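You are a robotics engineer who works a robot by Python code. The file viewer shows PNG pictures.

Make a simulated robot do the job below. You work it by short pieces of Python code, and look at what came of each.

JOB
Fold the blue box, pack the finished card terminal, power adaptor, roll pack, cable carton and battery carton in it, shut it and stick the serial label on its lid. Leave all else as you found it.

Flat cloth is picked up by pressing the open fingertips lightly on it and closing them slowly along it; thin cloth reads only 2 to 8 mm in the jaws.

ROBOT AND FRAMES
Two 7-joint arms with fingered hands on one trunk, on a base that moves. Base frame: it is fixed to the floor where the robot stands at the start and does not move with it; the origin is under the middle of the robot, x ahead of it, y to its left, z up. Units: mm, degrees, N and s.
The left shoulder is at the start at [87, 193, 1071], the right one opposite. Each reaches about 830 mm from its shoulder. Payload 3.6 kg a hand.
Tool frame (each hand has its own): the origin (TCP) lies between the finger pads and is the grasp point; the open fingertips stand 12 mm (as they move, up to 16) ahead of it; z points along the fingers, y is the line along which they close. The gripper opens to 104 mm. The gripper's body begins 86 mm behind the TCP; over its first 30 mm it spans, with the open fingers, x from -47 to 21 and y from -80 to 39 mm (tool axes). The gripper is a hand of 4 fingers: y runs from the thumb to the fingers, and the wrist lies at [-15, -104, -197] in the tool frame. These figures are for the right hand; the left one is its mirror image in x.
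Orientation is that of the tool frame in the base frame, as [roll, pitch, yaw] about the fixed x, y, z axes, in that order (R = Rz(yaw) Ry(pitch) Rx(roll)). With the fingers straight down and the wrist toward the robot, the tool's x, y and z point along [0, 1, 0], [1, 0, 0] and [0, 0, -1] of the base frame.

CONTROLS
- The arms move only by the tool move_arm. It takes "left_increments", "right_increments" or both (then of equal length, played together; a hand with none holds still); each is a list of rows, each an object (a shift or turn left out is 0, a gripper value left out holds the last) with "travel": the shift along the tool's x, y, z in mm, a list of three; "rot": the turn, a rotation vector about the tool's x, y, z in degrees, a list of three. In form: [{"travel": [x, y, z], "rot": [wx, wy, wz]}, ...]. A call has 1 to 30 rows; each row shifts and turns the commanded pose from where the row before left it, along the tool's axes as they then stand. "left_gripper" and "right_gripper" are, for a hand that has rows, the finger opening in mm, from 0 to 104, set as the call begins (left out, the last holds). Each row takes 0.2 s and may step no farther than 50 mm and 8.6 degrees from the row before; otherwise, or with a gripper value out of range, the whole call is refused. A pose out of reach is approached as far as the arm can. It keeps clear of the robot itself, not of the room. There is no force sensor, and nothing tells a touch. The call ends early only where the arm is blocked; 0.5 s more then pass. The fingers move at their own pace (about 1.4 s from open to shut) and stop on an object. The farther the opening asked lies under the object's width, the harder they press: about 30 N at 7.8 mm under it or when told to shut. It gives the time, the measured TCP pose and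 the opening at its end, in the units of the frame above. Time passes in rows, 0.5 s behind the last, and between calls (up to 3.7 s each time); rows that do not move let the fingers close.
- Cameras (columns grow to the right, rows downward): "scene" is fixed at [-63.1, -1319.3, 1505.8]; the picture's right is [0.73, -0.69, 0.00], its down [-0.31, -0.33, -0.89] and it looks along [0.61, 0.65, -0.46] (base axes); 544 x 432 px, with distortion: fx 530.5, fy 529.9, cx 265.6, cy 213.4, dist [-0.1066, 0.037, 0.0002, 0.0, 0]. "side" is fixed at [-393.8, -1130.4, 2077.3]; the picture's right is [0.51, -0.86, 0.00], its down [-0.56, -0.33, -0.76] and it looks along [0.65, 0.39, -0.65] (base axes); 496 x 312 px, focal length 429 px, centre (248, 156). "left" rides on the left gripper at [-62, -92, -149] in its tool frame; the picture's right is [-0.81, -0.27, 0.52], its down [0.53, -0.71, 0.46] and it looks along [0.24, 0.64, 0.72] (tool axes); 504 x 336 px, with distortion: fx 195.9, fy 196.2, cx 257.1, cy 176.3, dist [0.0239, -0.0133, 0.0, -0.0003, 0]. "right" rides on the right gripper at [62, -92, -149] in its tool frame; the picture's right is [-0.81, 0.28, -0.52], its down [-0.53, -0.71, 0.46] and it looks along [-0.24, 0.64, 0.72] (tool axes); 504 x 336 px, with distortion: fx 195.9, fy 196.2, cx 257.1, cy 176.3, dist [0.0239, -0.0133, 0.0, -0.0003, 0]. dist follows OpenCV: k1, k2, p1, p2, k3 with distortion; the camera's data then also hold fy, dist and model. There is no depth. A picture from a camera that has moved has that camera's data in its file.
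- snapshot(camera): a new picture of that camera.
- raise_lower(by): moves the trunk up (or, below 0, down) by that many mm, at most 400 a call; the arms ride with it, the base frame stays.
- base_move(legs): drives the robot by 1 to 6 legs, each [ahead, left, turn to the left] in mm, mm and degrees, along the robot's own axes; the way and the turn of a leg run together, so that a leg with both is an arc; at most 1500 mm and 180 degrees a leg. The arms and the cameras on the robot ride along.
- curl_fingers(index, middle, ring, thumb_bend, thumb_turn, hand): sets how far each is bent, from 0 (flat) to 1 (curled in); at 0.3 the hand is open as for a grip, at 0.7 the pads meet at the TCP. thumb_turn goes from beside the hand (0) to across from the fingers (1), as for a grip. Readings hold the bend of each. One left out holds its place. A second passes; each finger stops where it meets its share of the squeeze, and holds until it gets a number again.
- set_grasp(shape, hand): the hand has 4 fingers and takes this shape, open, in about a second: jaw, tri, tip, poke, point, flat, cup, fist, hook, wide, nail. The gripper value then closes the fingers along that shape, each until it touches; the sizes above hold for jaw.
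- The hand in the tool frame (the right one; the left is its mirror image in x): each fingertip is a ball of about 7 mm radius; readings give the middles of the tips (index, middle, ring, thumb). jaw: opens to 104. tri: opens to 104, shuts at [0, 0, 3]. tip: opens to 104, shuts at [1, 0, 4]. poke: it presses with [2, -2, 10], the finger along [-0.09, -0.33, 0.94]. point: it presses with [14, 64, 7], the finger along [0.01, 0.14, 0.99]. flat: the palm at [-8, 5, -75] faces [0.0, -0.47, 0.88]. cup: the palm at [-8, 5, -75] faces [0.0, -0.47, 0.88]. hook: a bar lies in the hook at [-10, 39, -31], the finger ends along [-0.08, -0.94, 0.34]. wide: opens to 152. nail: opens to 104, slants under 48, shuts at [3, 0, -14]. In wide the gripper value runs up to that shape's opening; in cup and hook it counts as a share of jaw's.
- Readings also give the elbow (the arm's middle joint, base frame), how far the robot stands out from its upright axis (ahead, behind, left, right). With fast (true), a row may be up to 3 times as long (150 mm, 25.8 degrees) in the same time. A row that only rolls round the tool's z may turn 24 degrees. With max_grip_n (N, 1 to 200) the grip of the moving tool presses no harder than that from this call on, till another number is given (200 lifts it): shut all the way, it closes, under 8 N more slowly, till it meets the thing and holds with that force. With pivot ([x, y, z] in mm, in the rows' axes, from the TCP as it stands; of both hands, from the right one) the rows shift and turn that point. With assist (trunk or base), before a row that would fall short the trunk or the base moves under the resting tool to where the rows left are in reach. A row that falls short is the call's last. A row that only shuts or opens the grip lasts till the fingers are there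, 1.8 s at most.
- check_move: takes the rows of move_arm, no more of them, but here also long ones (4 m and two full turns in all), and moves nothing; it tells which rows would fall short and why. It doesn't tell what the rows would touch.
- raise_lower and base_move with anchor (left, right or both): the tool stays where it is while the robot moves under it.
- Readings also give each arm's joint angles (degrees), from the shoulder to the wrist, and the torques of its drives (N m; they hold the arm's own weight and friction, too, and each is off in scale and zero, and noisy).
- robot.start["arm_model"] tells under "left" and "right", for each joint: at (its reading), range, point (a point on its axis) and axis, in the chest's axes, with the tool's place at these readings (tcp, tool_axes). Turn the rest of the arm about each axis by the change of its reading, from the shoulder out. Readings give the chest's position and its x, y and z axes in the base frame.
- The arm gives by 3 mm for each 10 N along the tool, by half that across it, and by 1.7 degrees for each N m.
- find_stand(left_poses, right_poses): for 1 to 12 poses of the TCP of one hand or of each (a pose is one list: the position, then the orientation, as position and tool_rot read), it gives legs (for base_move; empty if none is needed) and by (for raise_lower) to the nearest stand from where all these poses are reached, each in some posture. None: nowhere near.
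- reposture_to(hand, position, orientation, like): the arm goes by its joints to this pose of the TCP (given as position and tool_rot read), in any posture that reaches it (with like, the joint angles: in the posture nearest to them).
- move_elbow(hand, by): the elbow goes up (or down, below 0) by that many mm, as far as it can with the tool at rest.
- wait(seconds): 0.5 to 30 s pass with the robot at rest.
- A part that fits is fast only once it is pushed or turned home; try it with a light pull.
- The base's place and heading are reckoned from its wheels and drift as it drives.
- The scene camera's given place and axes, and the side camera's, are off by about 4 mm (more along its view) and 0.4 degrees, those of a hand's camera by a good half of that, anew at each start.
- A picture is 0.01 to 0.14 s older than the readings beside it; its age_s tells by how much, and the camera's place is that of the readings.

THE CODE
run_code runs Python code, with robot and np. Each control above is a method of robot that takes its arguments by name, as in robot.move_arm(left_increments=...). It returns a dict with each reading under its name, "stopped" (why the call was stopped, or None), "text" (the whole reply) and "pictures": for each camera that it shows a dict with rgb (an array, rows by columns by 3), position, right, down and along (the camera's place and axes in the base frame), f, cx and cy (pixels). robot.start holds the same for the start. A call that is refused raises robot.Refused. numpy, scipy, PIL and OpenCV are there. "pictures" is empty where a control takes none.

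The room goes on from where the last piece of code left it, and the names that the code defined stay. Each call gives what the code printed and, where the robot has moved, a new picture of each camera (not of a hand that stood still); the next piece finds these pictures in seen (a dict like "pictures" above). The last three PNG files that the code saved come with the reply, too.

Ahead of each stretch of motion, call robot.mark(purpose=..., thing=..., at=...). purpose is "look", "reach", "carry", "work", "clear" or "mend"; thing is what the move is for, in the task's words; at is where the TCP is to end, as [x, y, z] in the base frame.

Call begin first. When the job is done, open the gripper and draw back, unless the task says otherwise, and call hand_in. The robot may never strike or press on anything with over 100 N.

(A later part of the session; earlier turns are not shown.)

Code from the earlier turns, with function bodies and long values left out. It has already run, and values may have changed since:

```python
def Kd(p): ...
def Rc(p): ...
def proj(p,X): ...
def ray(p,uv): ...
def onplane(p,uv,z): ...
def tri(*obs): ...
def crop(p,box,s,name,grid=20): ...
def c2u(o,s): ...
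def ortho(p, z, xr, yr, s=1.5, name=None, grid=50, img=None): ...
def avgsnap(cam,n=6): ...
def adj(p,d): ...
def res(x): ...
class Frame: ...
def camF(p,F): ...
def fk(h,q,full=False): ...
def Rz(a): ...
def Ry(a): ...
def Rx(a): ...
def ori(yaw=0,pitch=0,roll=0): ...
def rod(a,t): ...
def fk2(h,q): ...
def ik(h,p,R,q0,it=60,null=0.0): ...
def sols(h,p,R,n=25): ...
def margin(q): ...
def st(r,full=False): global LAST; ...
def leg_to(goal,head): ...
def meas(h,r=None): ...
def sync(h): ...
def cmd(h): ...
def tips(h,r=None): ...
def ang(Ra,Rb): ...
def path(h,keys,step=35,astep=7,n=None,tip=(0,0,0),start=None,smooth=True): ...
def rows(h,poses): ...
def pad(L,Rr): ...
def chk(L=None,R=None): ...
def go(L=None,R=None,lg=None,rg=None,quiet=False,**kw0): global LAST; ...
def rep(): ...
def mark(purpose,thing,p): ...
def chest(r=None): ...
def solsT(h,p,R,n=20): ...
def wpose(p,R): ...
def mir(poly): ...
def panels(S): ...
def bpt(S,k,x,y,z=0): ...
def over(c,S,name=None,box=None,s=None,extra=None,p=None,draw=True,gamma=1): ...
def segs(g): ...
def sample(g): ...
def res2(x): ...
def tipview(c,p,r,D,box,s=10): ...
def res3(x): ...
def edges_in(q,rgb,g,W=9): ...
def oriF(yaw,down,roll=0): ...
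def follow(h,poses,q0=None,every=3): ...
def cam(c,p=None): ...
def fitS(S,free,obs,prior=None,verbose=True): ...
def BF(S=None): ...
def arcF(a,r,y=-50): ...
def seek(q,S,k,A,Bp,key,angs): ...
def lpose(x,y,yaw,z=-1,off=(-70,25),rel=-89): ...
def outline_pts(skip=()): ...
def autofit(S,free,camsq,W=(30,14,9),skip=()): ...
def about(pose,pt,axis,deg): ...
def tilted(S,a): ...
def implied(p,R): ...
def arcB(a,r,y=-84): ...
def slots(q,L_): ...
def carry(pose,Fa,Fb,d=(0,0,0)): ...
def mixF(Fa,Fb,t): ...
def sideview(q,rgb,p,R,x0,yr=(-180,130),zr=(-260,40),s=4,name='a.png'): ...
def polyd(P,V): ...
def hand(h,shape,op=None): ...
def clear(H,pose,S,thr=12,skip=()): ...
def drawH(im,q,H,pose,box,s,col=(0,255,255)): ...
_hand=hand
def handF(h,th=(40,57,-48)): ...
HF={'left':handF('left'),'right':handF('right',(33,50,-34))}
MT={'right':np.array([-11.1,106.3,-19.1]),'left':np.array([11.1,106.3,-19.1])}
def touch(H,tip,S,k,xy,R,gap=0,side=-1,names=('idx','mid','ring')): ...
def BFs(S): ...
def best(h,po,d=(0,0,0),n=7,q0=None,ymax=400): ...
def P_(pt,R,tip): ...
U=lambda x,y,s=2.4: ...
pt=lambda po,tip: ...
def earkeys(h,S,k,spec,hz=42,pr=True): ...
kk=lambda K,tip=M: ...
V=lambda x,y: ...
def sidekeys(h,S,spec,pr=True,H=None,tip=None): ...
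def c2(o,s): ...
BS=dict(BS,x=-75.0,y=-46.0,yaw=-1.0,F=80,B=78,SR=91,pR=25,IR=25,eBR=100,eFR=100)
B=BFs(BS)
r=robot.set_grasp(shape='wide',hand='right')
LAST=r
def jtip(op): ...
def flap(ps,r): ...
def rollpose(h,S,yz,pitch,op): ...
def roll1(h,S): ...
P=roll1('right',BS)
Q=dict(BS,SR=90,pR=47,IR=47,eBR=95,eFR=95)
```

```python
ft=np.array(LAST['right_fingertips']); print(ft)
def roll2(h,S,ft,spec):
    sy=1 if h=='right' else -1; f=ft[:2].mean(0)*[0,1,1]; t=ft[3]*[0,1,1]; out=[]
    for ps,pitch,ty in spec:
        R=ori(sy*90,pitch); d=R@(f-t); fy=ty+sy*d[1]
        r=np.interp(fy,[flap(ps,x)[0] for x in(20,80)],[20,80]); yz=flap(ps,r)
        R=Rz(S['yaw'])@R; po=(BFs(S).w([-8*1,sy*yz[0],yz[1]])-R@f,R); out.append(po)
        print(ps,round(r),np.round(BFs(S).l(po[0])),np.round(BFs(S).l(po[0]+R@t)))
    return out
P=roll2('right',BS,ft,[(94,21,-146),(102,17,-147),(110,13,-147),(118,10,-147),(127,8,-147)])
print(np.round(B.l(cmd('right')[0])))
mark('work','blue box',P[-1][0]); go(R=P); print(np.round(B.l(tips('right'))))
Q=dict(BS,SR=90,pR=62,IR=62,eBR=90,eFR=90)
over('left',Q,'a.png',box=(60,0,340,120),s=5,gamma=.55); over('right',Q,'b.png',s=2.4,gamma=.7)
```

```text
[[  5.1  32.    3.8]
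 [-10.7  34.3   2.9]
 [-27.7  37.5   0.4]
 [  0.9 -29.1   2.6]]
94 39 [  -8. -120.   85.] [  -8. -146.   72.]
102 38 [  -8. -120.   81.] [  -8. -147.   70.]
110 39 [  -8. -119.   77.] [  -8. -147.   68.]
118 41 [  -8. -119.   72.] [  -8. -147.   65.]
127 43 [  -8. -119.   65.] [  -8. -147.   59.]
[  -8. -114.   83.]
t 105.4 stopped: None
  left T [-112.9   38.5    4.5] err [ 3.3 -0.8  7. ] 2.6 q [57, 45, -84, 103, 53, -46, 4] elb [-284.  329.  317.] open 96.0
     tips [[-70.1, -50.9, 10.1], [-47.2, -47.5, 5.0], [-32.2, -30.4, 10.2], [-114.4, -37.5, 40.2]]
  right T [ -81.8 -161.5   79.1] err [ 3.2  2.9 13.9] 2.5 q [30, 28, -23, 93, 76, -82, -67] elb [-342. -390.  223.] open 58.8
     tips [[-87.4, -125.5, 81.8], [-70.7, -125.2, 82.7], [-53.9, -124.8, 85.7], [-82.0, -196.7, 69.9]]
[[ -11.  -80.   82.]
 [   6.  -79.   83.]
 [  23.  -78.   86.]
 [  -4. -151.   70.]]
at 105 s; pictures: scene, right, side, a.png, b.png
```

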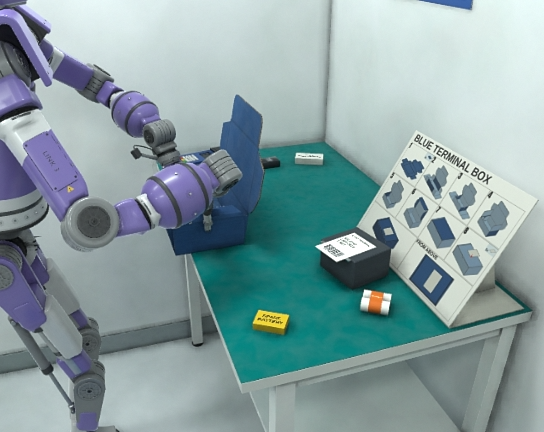

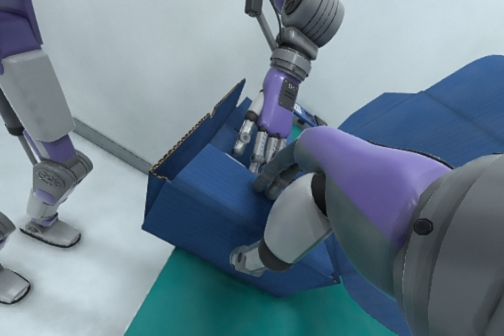

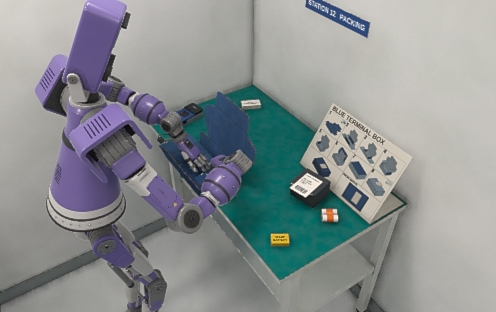

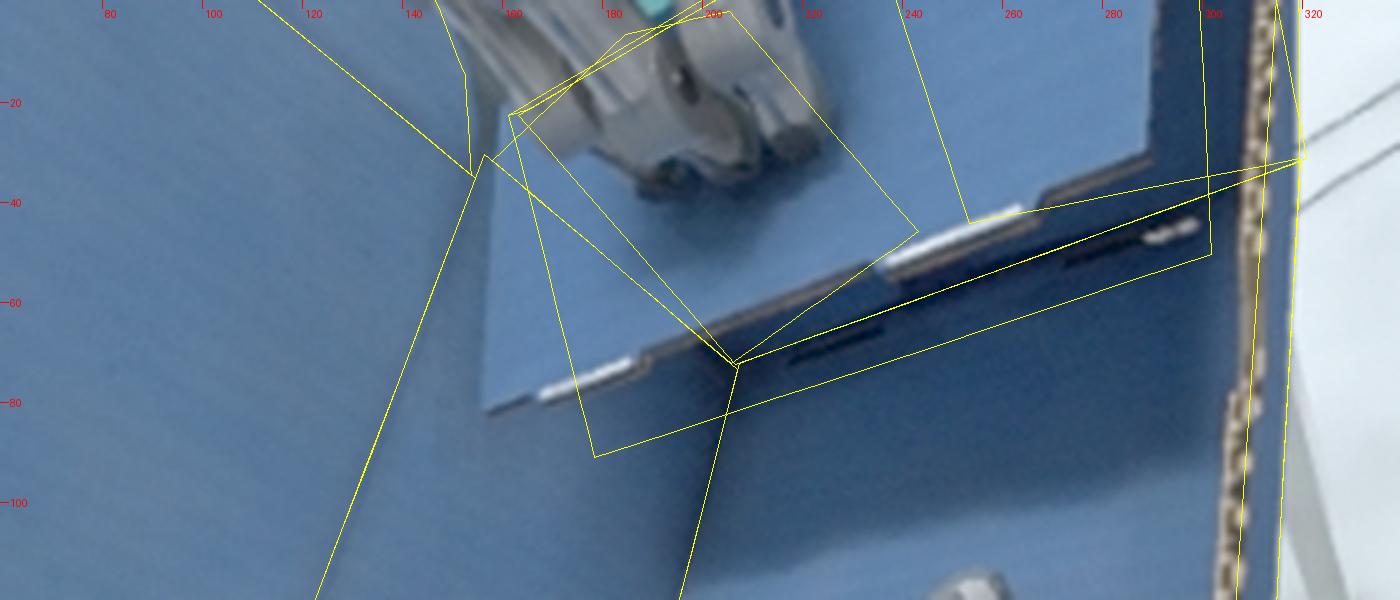

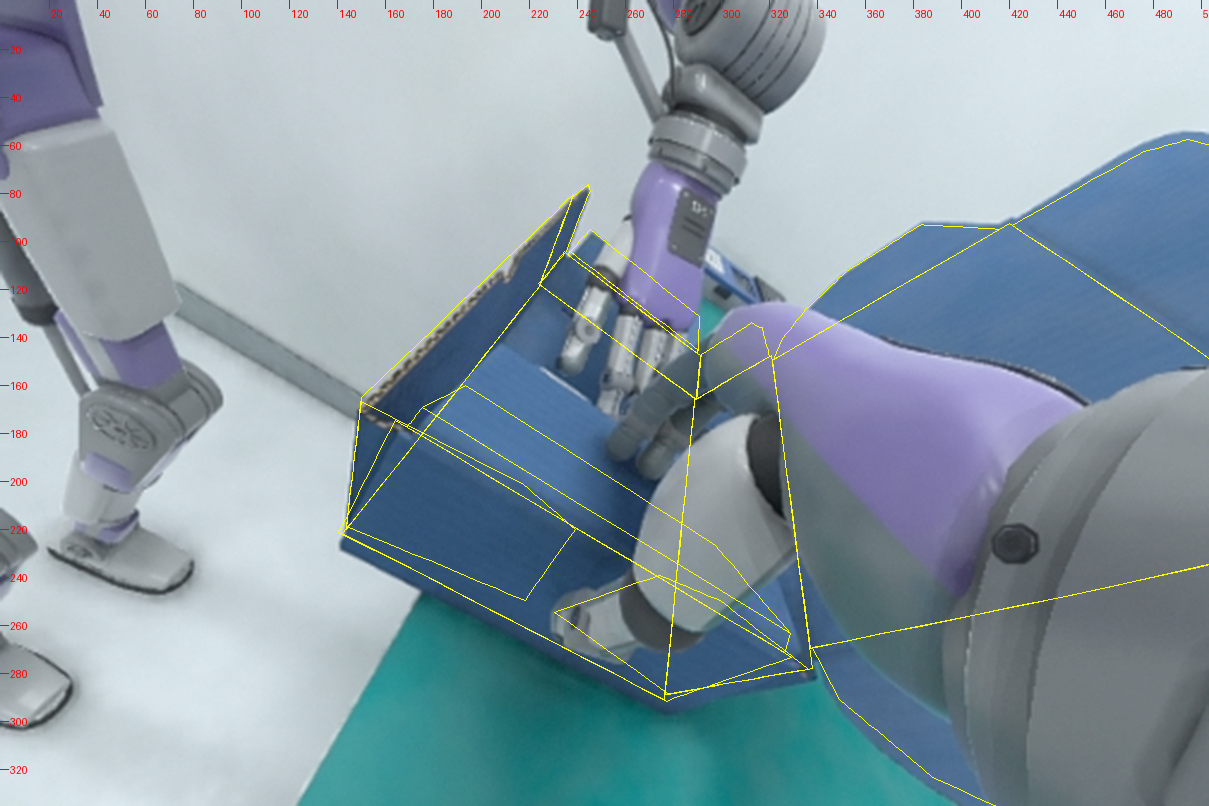

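```python
p,R=cmd('right'); PR=[(p+[0,0,5],R),(p+[0,0,10],R)]
mark('mend','blue box',PR[-1][0]); go(R=PR); print(np.round(B.l(tips('right'))))
BS=dict(BS,SR=90,pR=52,IR=52,eBR=98,eFR=98,F=81,B=78.5)
Ml=MT['left']; RLa=oriF(-62+BS['yaw'],36,-1)
f0=touch(HF['left'],Ml,BS,'F',(-86.5-58,30),RLa,9); f1=touch(HF['left'],Ml,dict(BS,F=90.5),'F',(-86.5-58,30),RLa,0)
PL=path('left',[(B.w([18,12,50]),oriF(-60,40,-1)),(B.w([-30,28,104]),RLa),(B.w([-105,32,104]),RLa),(pt(f0,Ml)+[-3,0,14],RLa)]+kk([f0],Ml),tip=Ml,step=30)
PL2=path('left',kk([f1],Ml),tip=Ml,step=7,start=PL[-1])
for po in PL+PL2: print(np.round(B.l(pt(po,Ml))),clear(HF['left'],po,BS,10))
chk(L=PL+PL2); q=follow('left',PL+PL2)
over('left',BS,'a.png',box=(60,0,340,120),s=5,gamma=.55); over('right',BS,'b.png',s=2.4,gamma=.7)
```

```text
t 106.3 stopped: None
  left T [-113.5   39.1    4.3] err [ 2.7 -0.2  6.8] 2.6 q [57, 45, -84, 103, 53, -47, 4] elb [-282.  331.  318.] open 96.0
     tips [[-70.7, -50.3, 9.9], [-48.4, -48.6, 4.2], [-32.8, -29.8, 10.0], [-115.0, -36.9, 40.0]]
  right T [ -84.1 -160.7   82.7] err [0.9 3.7 7.5] 1.4 q [30, 28, -23, 95, 75, -82, -65] elb [-342. -393.  225.] open 56.3
     tips [[-89.6, -124.7, 84.7], [-72.5, -125.0, 83.1], [-56.0, -124.0, 88.6], [-84.5, -196.1, 74.2]]
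[[ -13.  -79.   85.]
 [   4.  -79.   83.]
 [  20.  -78.   89.]
 [  -7. -150.   74.]]
[23.  5. 20.] []
[19. 11. 45.] []
[10. 17. 70.] []
[-9. 24. 94.] []
[-31.  28. 104.] []
[-58.  30. 104.] []
[-88.  32. 104.] []
[-111.   32.  102.] []
[-130.   30.   79.] ['ring-F 7@-175,49']
[-130.   30.   52.] ['ring-F 9@-148,49']
[-125.   30.   53.] ['ring-F 4@-149,49']
[-120.   30.   55.] ['ring-F -1@-150,49']
[-115.   30.   57.] ['mid-F 10@-147,30', 'ring-F -6@-151,49']
[-111.   30.   58.] ['mid-F 5@-148,30', 'ring-F -9@-157,53']
check: every row is in reach
    0 [-117.   45.   25.] [59, 47, -84, 106, 55, -51, 4] [-280.  338.  328.] 
    3 [-145.   67.   93.] [61, 58, -80, 121, 60, -53, 3] [-309.  381.  365.] 
    6 [-222.   78.  100.] [54, 68, -81, 136, 49, -51, 10] [-356.  410.  380.] 
    9 [-264.   77.   48.] [43, 67, -84, 135, 34, -46, 15] [-376.  408.  358.] 
    12 [-250.   76.   53.] [44, 67, -82, 134, 38, -46, 13] [-371.  406.  357.] 
    13 [-245.   76.   54.] [44, 66, -81, 133, 39, -47, 12] [-369.  405.  357.]
at 106 s; pictures: scene, right, side, a.png, b.png
```

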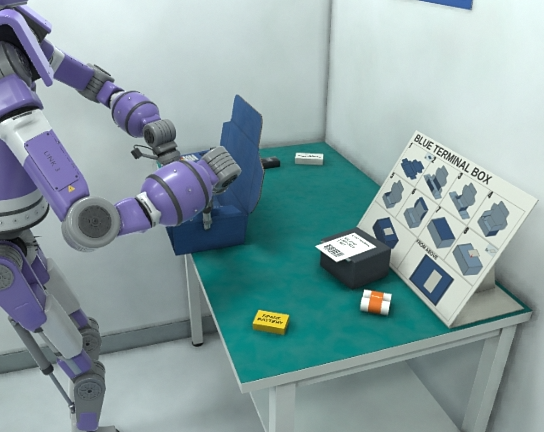

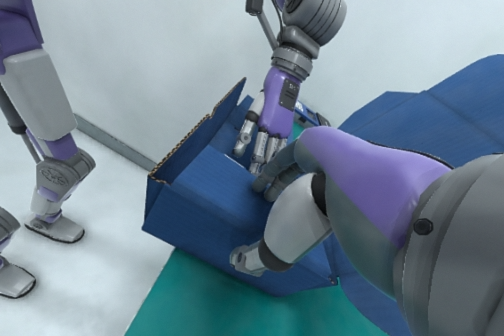

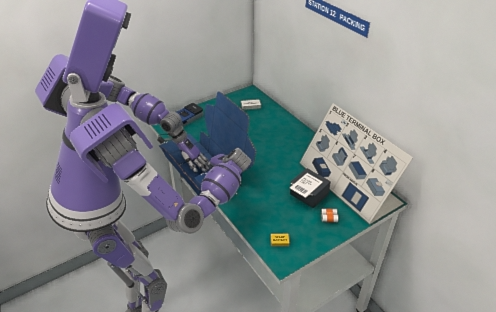

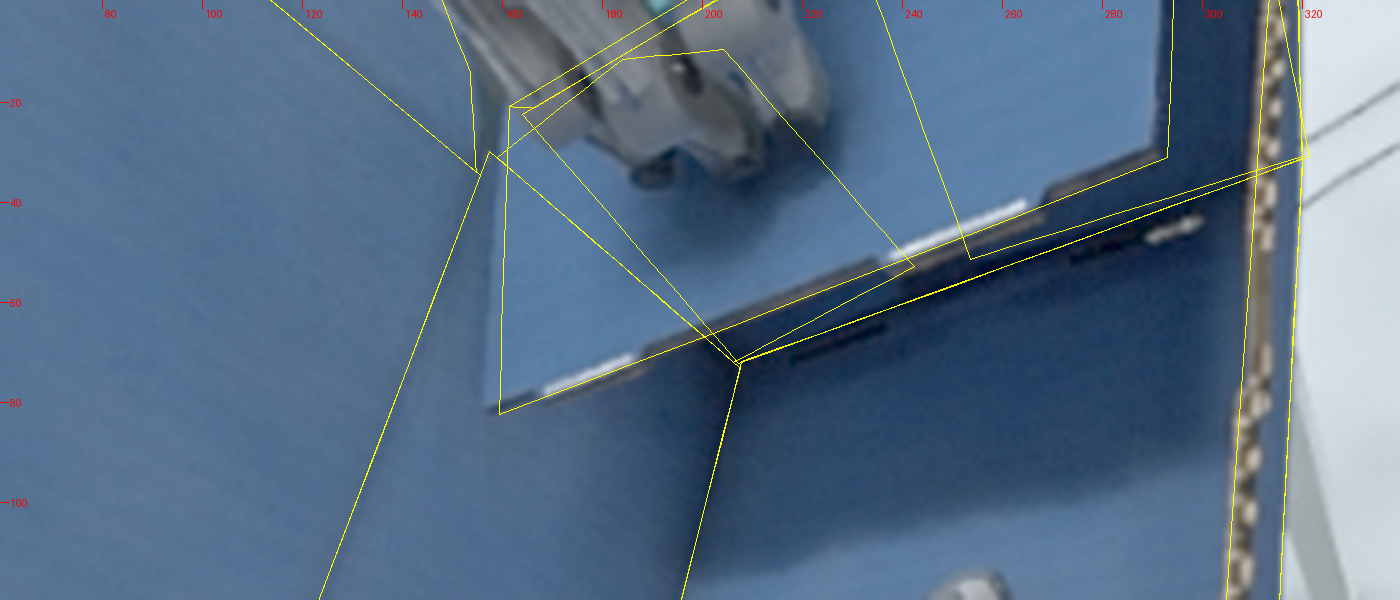

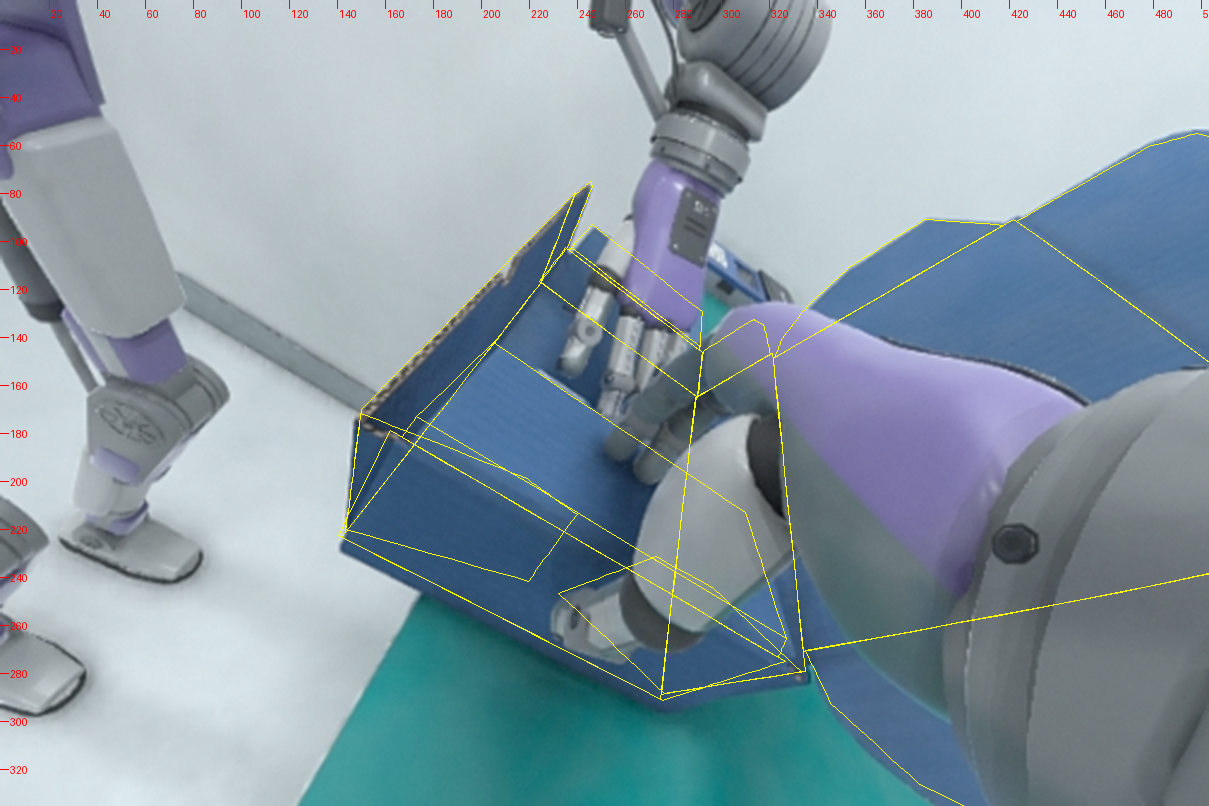

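```python
RLa=oriF(-62+BS['yaw'],32,-1)
f0=touch(HF['left'],Ml,BS,'F',(-86.5-56,-15),RLa,9); f1=touch(HF['left'],Ml,dict(BS,F=90.5),'F',(-86.5-56,-15),RLa,0)
PL=path('left',[(B.w([18,8,50]),oriF(-60,39,-1)),(B.w([-30,5,106]),RLa),(B.w([-108,-10,104]),RLa),(pt(f0,Ml)+[-5,0,16],RLa)]+kk([f0],Ml),tip=Ml,step=30)
PL2=path('left',kk([f1],Ml),tip=Ml,step=7,start=PL[-1])
for po in PL+PL2: print(np.round(B.l(pt(po,Ml))),clear(HF['left'],po,BS,10))
q=follow('left',PL+PL2)
p,R=cmd('right')
mark('mend','blue box',PL2[-1][0]); go(L=PL+PL2,R=[(p+[0,0,3],R)])
Q=dict(BS,F=90)
over('left',Q,'a.png',s=2.4,gamma=.6); over('right',Q,'b.png',s=2.4,gamma=.7)
```

```text
[23.  5. 21.] []
[19.  8. 47.] []
[ 9.  8. 73.] []
[-12.   6.  98.] []
[-34.   5. 106.] []
[-62.  -0. 106.] []
[-91.  -6. 105.] []
[-114.  -11.  102.] []
[-132.  -15.   77.] ['ring-F 8@-172,5']
[-129.  -15.   50.] ['ring-F 9@-145,4']
[-124.  -15.   52.] ['ring-F 4@-146,4']
[-120.  -15.   53.] ['ring-F -1@-147,4']
[-115.  -15.   55.] ['ring-F -5@-148,4']
[-111.  -15.   56.] ['mid-F 5@-146,-15', 'ring-F -9@-154,9']
    0 [-117.   45.   24.] [59, 47, -84, 106, 55, -50, 4] [-281.  339.  328.] 
    3 [-148.   50.   90.] [59, 57, -80, 122, 57, -50, 5] [-310.  378.  358.] 
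    6 [-226.   39.   93.] [50, 63, -80, 136, 41, -50, 16] [-347.  395.  354.] 
    9 [-264.   31.   38.] [39, 60, -83, 133, 26, -47, 20] [-367.  387.  323.] 
    12 [-250.   31.   43.] [41, 59, -81, 132, 30, -47, 18] [-361.  385.  324.] 
    13 [-245.   31.   45.] [41, 59, -81, 132, 31, -47, 17] [-359.  385.  325.] 
t 109.6 stopped: None
  left T [-245.5   31.2   45. ] err [-0.   0.3  0.2] 0.3 q [44, 60, -84, 132, 30, -46, 20] elb [-352.  386.  326.] open 96.0
     tips [[-209.3, -59.6, 62.2], [-185.6, -58.9, 57.5], [-172.0, -41.7, 61.5], [-253.9, -40.3, 88.2]]
  right T [ -83.2 -161.    82.5] err [1.8 3.4 4.3] 0.7 q [30, 28, -23, 95, 75, -82, -65] elb [-343. -392.  223.] open 57.8
     tips [[-88.5, -124.9, 84.0], [-71.3, -124.5, 83.9], [-54.9, -124.3, 87.8], [-83.8, -196.5, 74.4]]
at 110 s; pictures: scene, left, side, a.png, b.png
```

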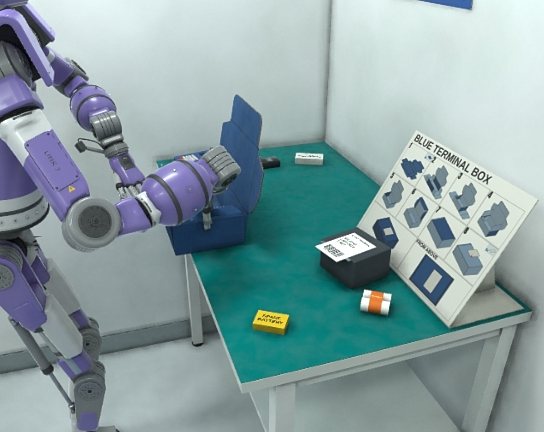

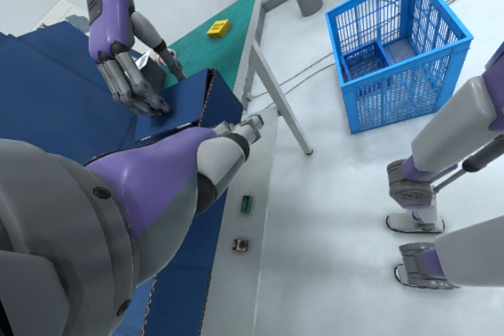

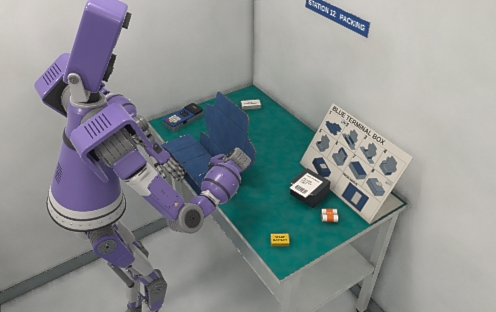

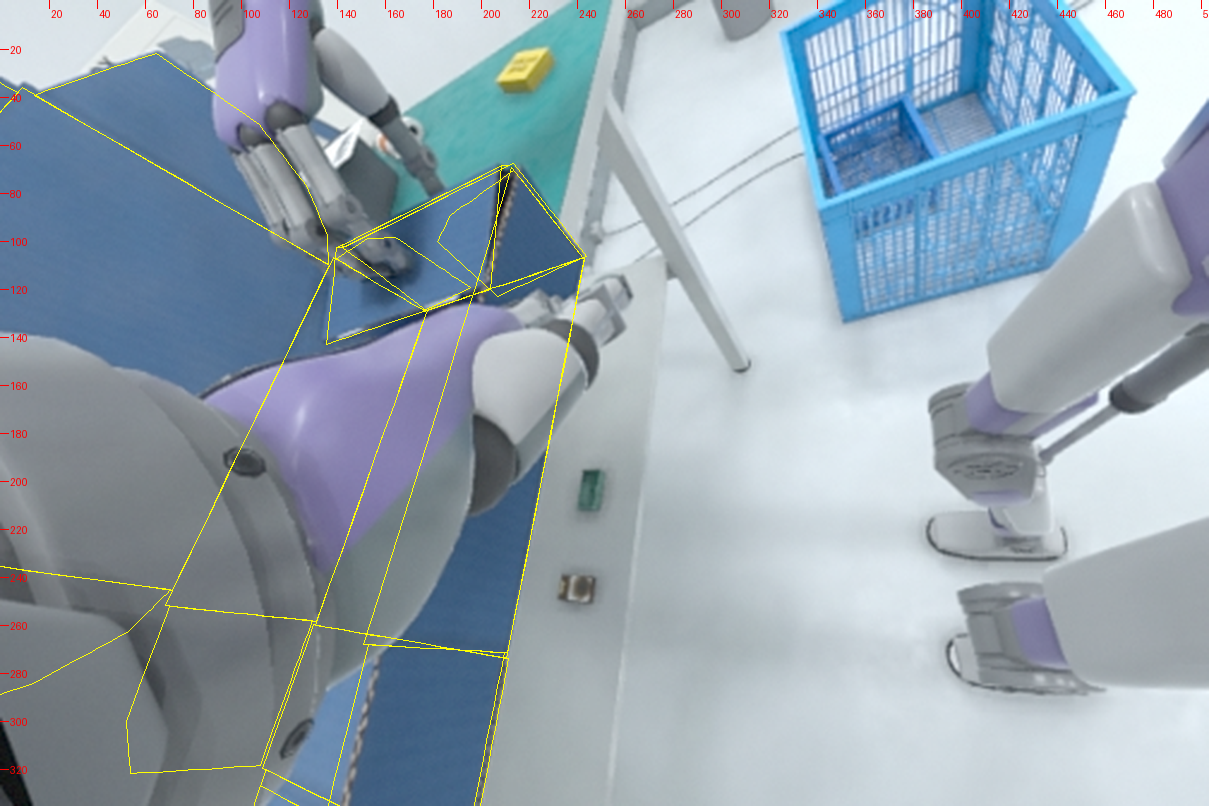

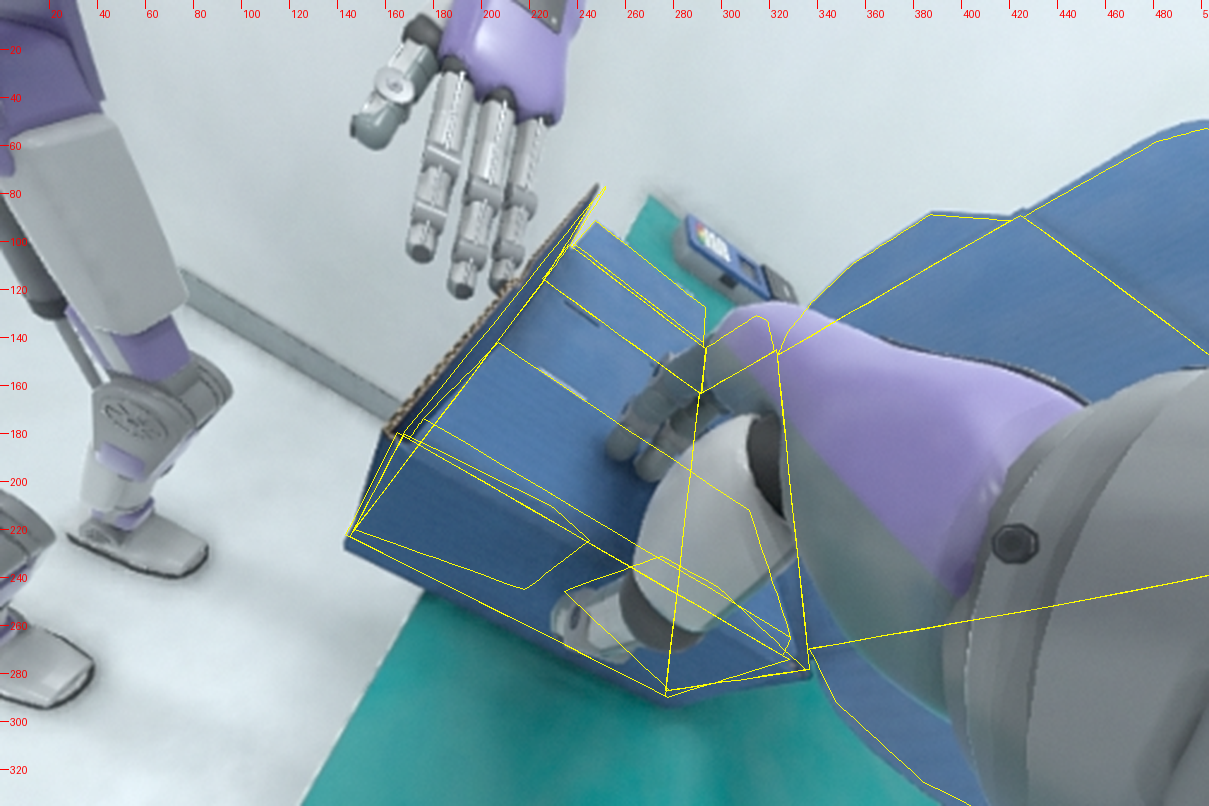

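```python
BS=dict(BS,F=89)
RLb=oriF(-86+BS['yaw'],22,0)
b0=touch(HF['left'],Ml,BS,'dL',(262,160),RLb,10); Qb=dict(BS,B=90.5,lid=5,dL=4); b1=touch(HF['left'],Ml,Qb,'dL',(262,160),RLb,0)
t0=pt(cmd('left'),Ml)
PL=[(cmd('left')[0]+[2.5,0,0],cmd('left')[1])]
PL+=path('left',[(t0+[-6,6,14],RLa),(B.w([-108,40,112]),oriF(-66,29)),(B.w([0,175,150]),oriF(-78,24)),(B.w([100,222,170]),RLb),(pt(b0,Ml)+[2,50,0],RLb)]+kk([b0],Ml),tip=Ml,step=40,start=PL[0])
PL2=path('left',kk([b1],Ml),tip=Ml,step=12,start=PL[-1])
for po in PL: print(np.round(B.l(pt(po,Ml))),clear(HF['left'],po,BS,14))
print(np.round(B.l(pt(b1,Ml))),clear(HF['left'],b1,Qb,14))
chk(L=PL+PL2); q=follow('left',PL+PL2)
print(np.round(wpose(*b0)))
```

```text
[-108.  -15.   56.] ['mid-F 11@-143,-15', 'ring-F -4@-148,4']
[-116.    2.   84.] ['ring-F 6@-176,21']
[-110.   32.  108.] []
[-100.   60.  120.] []
[-83.  90. 129.] []
[-61. 119. 136.] []
[-35. 146. 142.] []
[ -9. 168. 148.] []
[ 17. 187. 155.] []
[ 46. 205. 163.] []
[ 78. 219. 169.] []
[112. 222. 169.] []
[157. 216. 164.] []
[169. 202. 163.] []
[168. 160. 163.] ['idx-dL 10@274,195', 'thumb-dL 10@274,208']
[106. 162. 178.] ['idx-dL -0@265,172']
check: left hand would fall short: row 13, 14 (row 13: the arm is stretched; short by 21.0 mm and 0.0 degrees; another posture of the arm reaches the last pose; with assist the robot looks for a place from which the rows are in reach)
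    0 [-243.   31.   45.] [44, 60, -84, 132, 31, -46, 19] [-352.  384.  330.] 
    3 [-225.  110.  102.] [54, 79, -85, 134, 62, -32, -11] [-395.  432.  419.] 
    6 [-146.  199.  118.] [61, 81, -80, 111, 113, -41, -65] [-393.  434.  434.] 
    9 [-50. 260. 134.] [66, 66, -71, 77, 124, -67, -87] [-328.  405.  403.] 
    12 [ 69. 271. 134.] [83, 27, -65, 2, 111, -94, -116] [-177.  245.  408.] ERR 0.070
    15 [ 69. 215. 135.] [148, -23, -82, 2, 77, -75, -172] [-279.  -19.  687.] ERR 3.596
    18 [ 38. 216. 143.] [153, -23, -99, 2, 66, -98, -172] [-292.  -19.  697.] ERR 3.508
    20 [ 17. 217. 148.] [164, -23, -93, 2, 74, -98, -172] [-340.  -19.  727.] ERR 3.684
[[ 912. -118.  956.]
 [ 174.    0.  -21.]]
at 110 s; pictures: scene, side
```

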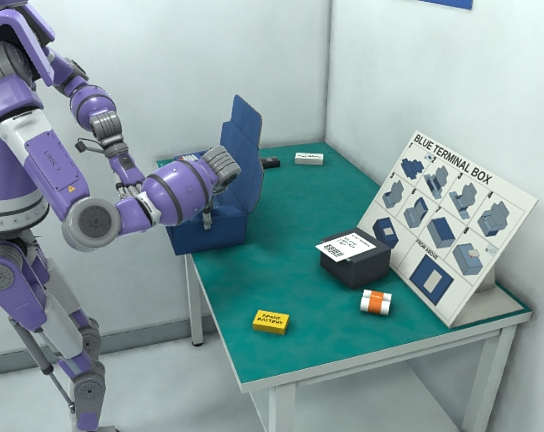

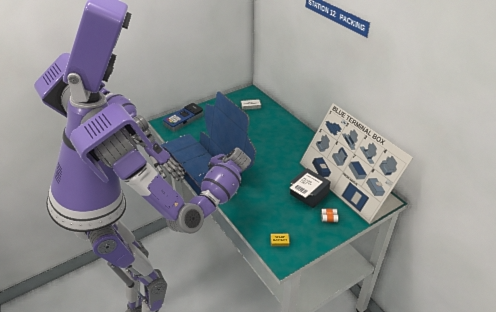

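```python
RLb=oriF(-68+BS['yaw'],26,0)
b0=touch(HF['left'],Ml,BS,'dL',(250,166),RLb,9); Qb=dict(BS,B=90.5,lid=5,dL=6); b1=touch(HF['left'],Ml,Qb,'dL',(250,166),RLb,0)
PL=[(cmd('left')[0]+[2.5,0,0],cmd('left')[1])]
PL+=path('left',[(t0+[-5,2,16],RLa),(B.w([-100,5,110]),oriF(-60,31)),(B.w([10,95,130]),oriF(-58,29)),(B.w([75,200,150]),oriF(-62,27)),(pt(b0,Ml)+[-25,52,0],RLb),(pt(b0,Ml)+[0,35,0],RLb)]+kk([b0],Ml),tip=Ml,step=40,start=PL[0])
PL2=path('left',kk([b1],Ml),tip=Ml,step=12,start=PL[-1])
for po in PL: print(np.round(B.l(pt(po,Ml))),clear(HF['left'],po,BS,14))
print(np.round(B.l(pt(b1,Ml))),clear(HF['left'],b1,Qb,14))
chk(L=PL+PL2); q=follow('left',PL+PL2,every=2)
```

```text
[-108.  -15.   56.] ['mid-F 11@-143,-15', 'ring-F -4@-148,4']
[-112.   -8.   89.] ['ring-F 8@-181,11']
[-97.   8. 112.] []
[-74.  27. 118.] []
[-45.  48. 123.] []
[-15.  71. 126.] []
[ 10.  96. 130.] []
[ 29. 126. 137.] []
[ 45. 161. 144.] []
[ 62. 190. 149.] []
[ 85. 204. 150.] []
[116. 213. 149.] ['mid-dL 11@238,213']
[148. 217. 149.] []
[176. 201. 149.] []
[177. 166. 149.] ['idx-dL 7@271,201', 'thumb-dL 3@264,193']
[112. 170. 166.] ['idx-dL -0@273,194', 'thumb-dL 14@283,200']
check: every row is in reach
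    0 [-243.   31.   45.] [44, 60, -84, 132, 31, -46, 19] [-352.  384.  330.] 
    2 [-235.   51.   98.] [47, 67, -80, 140, 36, -48, 20] [-363.  406.  365.] 
    4 [-184.   89.  107.] [54, 71, -78, 132, 53, -41, 7] [-365.  417.  392.] 
    6 [-129.  134.  113.] [59, 73, -78, 121, 73, -38, -12] [-364.  420.  406.] 
    8 [-90. 201. 124.] [61, 75, -75, 107, 99, -40, -41] [-370.  425.  420.] 
    10 [-44. 246. 129.] [63, 71, -70, 90, 112, -50, -60] [-349.  415.  408.] 
    12 [ 28. 263. 126.] [68, 55, -67, 62, 114, -65, -76] [-281.  369.  383.] 
    14 [ 56. 211. 126.] [70, 48, -67, 60, 110, -64, -71] [-253.  342.  375.] 
    16 [ 38. 213. 131.] [68, 52, -65, 67, 109, -63, -68] [-271.  358.  376.] 
    18 [ 20. 214. 136.] [66, 56, -64, 74, 108, -61, -65] [-288.  372.  378.] 
    20 [  1. 216. 141.] [63, 59, -63, 80, 108, -60, -63] [-304.  385.  382.] 
    21 [ -8. 216. 144.] [62, 61, -62, 83, 108, -60, -62] [-312.  390.  384.]
at 110 s; pictures: scene, side
```

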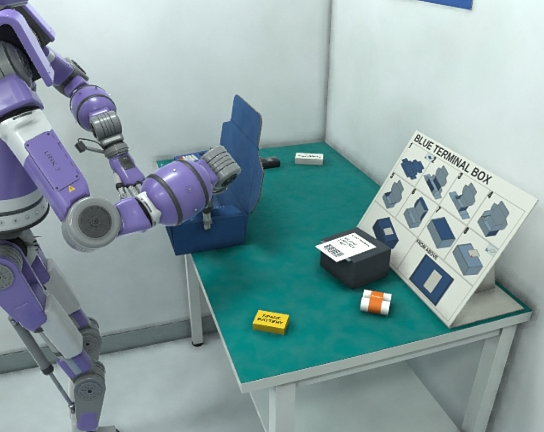

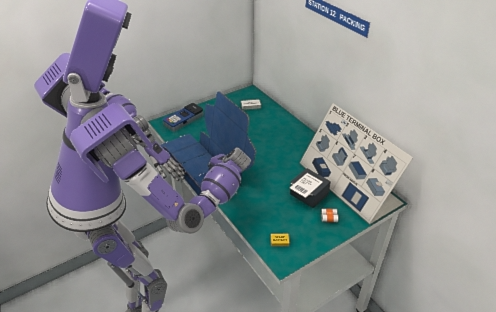

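```python
RLb=oriF(-70+BS['yaw'],14,0)
b0=touch(HF['left'],Ml,BS,'dL',(246,166),RLb,9); Qb=dict(BS,B=90.5,lid=5,dL=6); b1=touch(HF['left'],Ml,Qb,'dL',(246,166),RLb,0)
PL=[(cmd('left')[0]+[2.5,0,0],cmd('left')[1])]
PL+=path('left',[(t0+[-5,2,16],oriF(-62,29)),(B.w([-100,5,106]),oriF(-60,22)),(B.w([10,95,116]),oriF(-54,12)),(B.w([75,202,130]),oriF(-58,10)),(pt(b0,Ml)+[-25,52,-4],oriF(-67,12)),(pt(b0,Ml)+[0,35,0],RLb)]+kk([b0],Ml),tip=Ml,step=40,start=PL[0])
PL2=path('left',kk([b1],Ml),tip=Ml,step=12,start=PL[-1])
for po in PL: print(np.round(B.l(pt(po,Ml))),clear(HF['left'],po,BS,14))
print(np.round(B.l(pt(b1,Ml))),clear(HF['left'],b1,Qb,14))
chk(L=PL+PL2); q=follow('left',PL+PL2,every=2)
```

```text
[-108.  -15.   56.] ['mid-F 11@-143,-15', 'ring-F -4@-148,4']
[-111.   -7.   91.] ['ring-F 8@-182,13']
[-92.  12. 108.] []
[-65.  33. 111.] []
[-33.  57. 113.] []
[ -2.  82. 115.] []
[ 21. 111. 118.] []
[ 39. 148. 122.] []
[ 56. 183. 126.] []
[ 77. 203. 130.] []
[108. 212. 136.] []
[141. 217. 141.] []
[171. 202. 146.] []
[172. 166. 146.] ['idx-dL 8@254,201', 'thumb-dL 7@249,200']
[112. 170. 162.] ['idx-dL -0@261,198']
check: every row is in reach
    0 [-243.   31.   45.] [44, 60, -84, 132, 31, -46, 19] [-352.  384.  330.] 
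    2 [-229.   51.   76.] [40, 70, -80, 135, 26, -30, 22] [-388.  415.  368.] 
    4 [-172.   88.   72.] [47, 73, -83, 124, 40, -15, 12] [-384.  421.  387.] 
    6 [-117.  137.   70.] [95, 68, -137, 111, 64, 9, 0] [-327.  413.  446.] 
    8 [-77. 210.  76.] [103, 66, -146, 94, 27, 26, 40] [-317.  409.  463.] 
    10 [-18. 244.  86.] [98, 58, -140, 73, 14, 42, 55] [-279.  386.  452.] 
    12 [ 57. 243. 101.] [89, 41, -130, 38, 5, 64, 66] [-217.  318.  415.] 
    14 [ 47. 207. 104.] [92, 46, -125, 53, -3, 53, 71] [-229.  336.  429.] 
    16 [ 27. 209. 110.] [92, 52, -121, 62, -10, 50, 74] [-249.  358.  435.] 
    18 [  7. 211. 115.] [92, 57, -118, 69, -15, 47, 77] [-269.  376.  439.] 
    19 [ -3. 211. 118.] [91, 59, -116, 73, -18, 46, 78] [-280.  384.  440.]
at 110 s; pictures: scene, side
```

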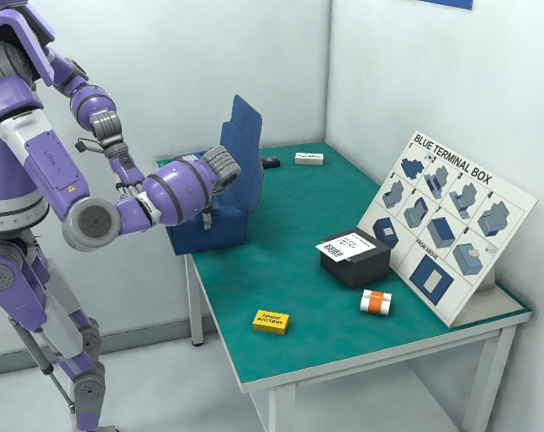

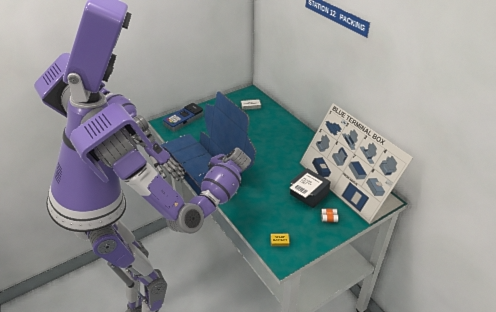

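```python
mark('mend','blue box',cmd('left')[0])
r=robot.move_elbow(hand='left',by=-120); LAST=r; rep(); sync('left')
t0=pt(cmd('left'),Ml)
RLb=oriF(-70+BS['yaw'],20,0)
b0=touch(HF['left'],Ml,BS,'dL',(248,166),RLb,9); b1=touch(HF['left'],Ml,Qb,'dL',(248,166),RLb,0)
PL=[(cmd('left')[0]+[2,0,0],cmd('left')[1])]
PL+=path('left',[(t0+[-5,2,16],oriF(-62,30)),(B.w([-100,5,106]),oriF(-60,25)),(B.w([10,95,120]),oriF(-58,21)),(B.w([75,202,135]),oriF(-62,20)),(pt(b0,Ml)+[-25,52,-4],oriF(-68,20)),(pt(b0,Ml)+[0,35,0],RLb)]+kk([b0],Ml),tip=Ml,step=40,start=PL[0])
PL2=path('left',kk([b1],Ml),tip=Ml,step=12,start=PL[-1])
for po in PL: print(np.round(B.l(pt(po,Ml))),clear(HF['left'],po,BS,14))
chk(L=PL+PL2); q=follow('left',PL+PL2,every=2)
```

```text
t 111.9 stopped: None
  left T [-245.6   30.7   46.5] err [-0.2 -0.2  1.7] 0.3 q [-5, 33, -23, 132, 37, -72, -24] elb [-500.  289.  213.] open 96.0
     tips [[-209.7, -60.2, 63.9], [-186.0, -59.5, 59.2], [-170.7, -42.6, 62.8], [-254.1, -40.6, 90.0]]
  right T [ -83.3 -163.1   81.8] err [1.8 1.3 3.6] 0.4 q [30, 28, -23, 95, 74, -82, -65] elb [-343. -392.  223.] open 58.3
     tips [[-88.6, -127.0, 83.2], [-71.4, -126.6, 83.0], [-55.0, -126.4, 86.9], [-83.9, -198.6, 73.9]]
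[-109.  -15.   58.] ['mid-F 12@-145,-15', 'ring-F -3@-150,4']
[-111.   -6.   93.] ['ring-F 10@-184,13']
[-91.  13. 109.] []
[-64.  34. 113.] []
[-32.  57. 116.] []
[ -2.  82. 118.] []
[ 21. 110. 122.] []
[ 38. 147. 126.] []
[ 55. 182. 131.] []
[ 76. 203. 135.] []
[108. 212. 139.] []
[142. 217. 143.] []
[173. 202. 147.] []
[174. 166. 147.] ['idx-dL 8@261,199', 'thumb-dL 6@256,198']
check: every row is in reach
    0 [-244.   31.   46.] [-5, 33, -23, 132, 38, -72, -24] [-499.  293.  214.] 
    2 [-228.   54.   83.] [-9, 40, -14, 136, 47, -65, -24] [-511.  325.  238.] 
    4 [-170.   95.   87.] [-2, 44, -10, 126, 60, -62, -31] [-475.  343.  249.] 
    6 [-116.  146.   90.] [6, 47, -8, 113, 73, -61, -42] [-444.  356.  262.] 
    8 [-77. 219.  98.] [14, 50, -7, 97, 87, -66, -58] [-415.  369.  281.] 
    10 [-17. 252. 105.] [33, 47, -14, 76, 90, -75, -70] [-348.  353.  289.] 
    12 [ 57. 246. 114.] [57, 36, -23, 45, 86, -83, -85] [-251.  304.  323.] 
    14 [ 47. 211. 116.] [51, 37, -24, 58, 86, -80, -76] [-269.  309.  306.] 
    16 [ 27. 213. 122.] [47, 41, -23, 66, 88, -79, -73] [-291.  325.  301.] 
    18 [  6. 214. 128.] [42, 44, -22, 74, 90, -78, -70] [-312.  340.  299.] 
    19 [ -4. 215. 131.] [40, 46, -21, 77, 91, -78, -68] [-322.  348.  300.]
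at 112 s; pictures: scene, side
```

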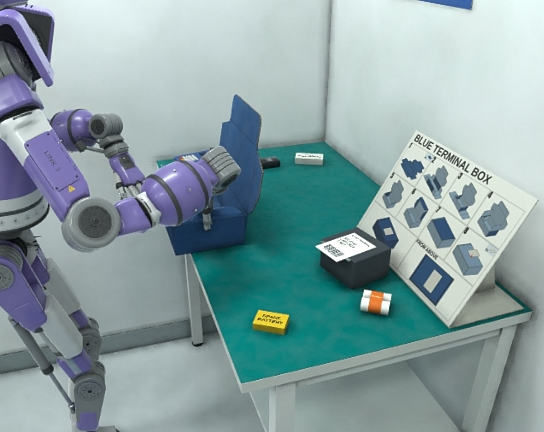

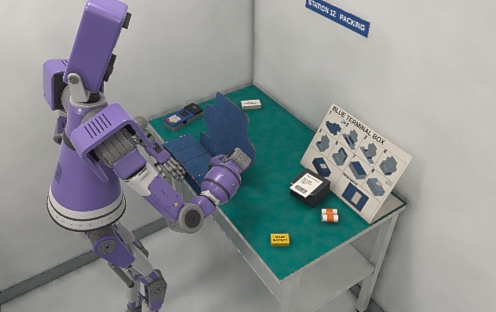

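```python
mark('mend','blue box',PL2[-1][0]); go(L=PL+PL2)
Q=dict(BS,B=90,lid=4,dL=5,F=88)
over('left',Q,'a.png',s=2.4,gamma=.6); over('right',Q,'b.png',s=2.4,gamma=.7); over('scene',Q,'c.png',box=(140,80,290,290),s=4.5)
```

```text
t 116.4 stopped: None
  left T [ -5.1 216.2 131. ] err [-0.8  0.9  0.3] 0.4 q [38, 42, -14, 78, 86, -82, -68] elb [-323.  337.  282.] open 0.0
     tips [[14.2, 124.2, 169.0], [39.3, 122.8, 165.1], [56.6, 138.0, 167.3], [-27.6, 155.7, 184.7]]
  right T [ -83.5 -163.4   77.6] err [ 1.6  1.  -0.6] 0.2 q [30, 28, -24, 95, 74, -82, -64] elb [-343. -392.  223.] open 58.0
     tips [[-88.8, -127.3, 78.8], [-73.6, -128.3, 78.1], [-55.2, -126.6, 82.4], [-84.0, -199.0, 69.9]]
at 116 s; pictures: scene, left, side, a.png, b.png, c.png
```

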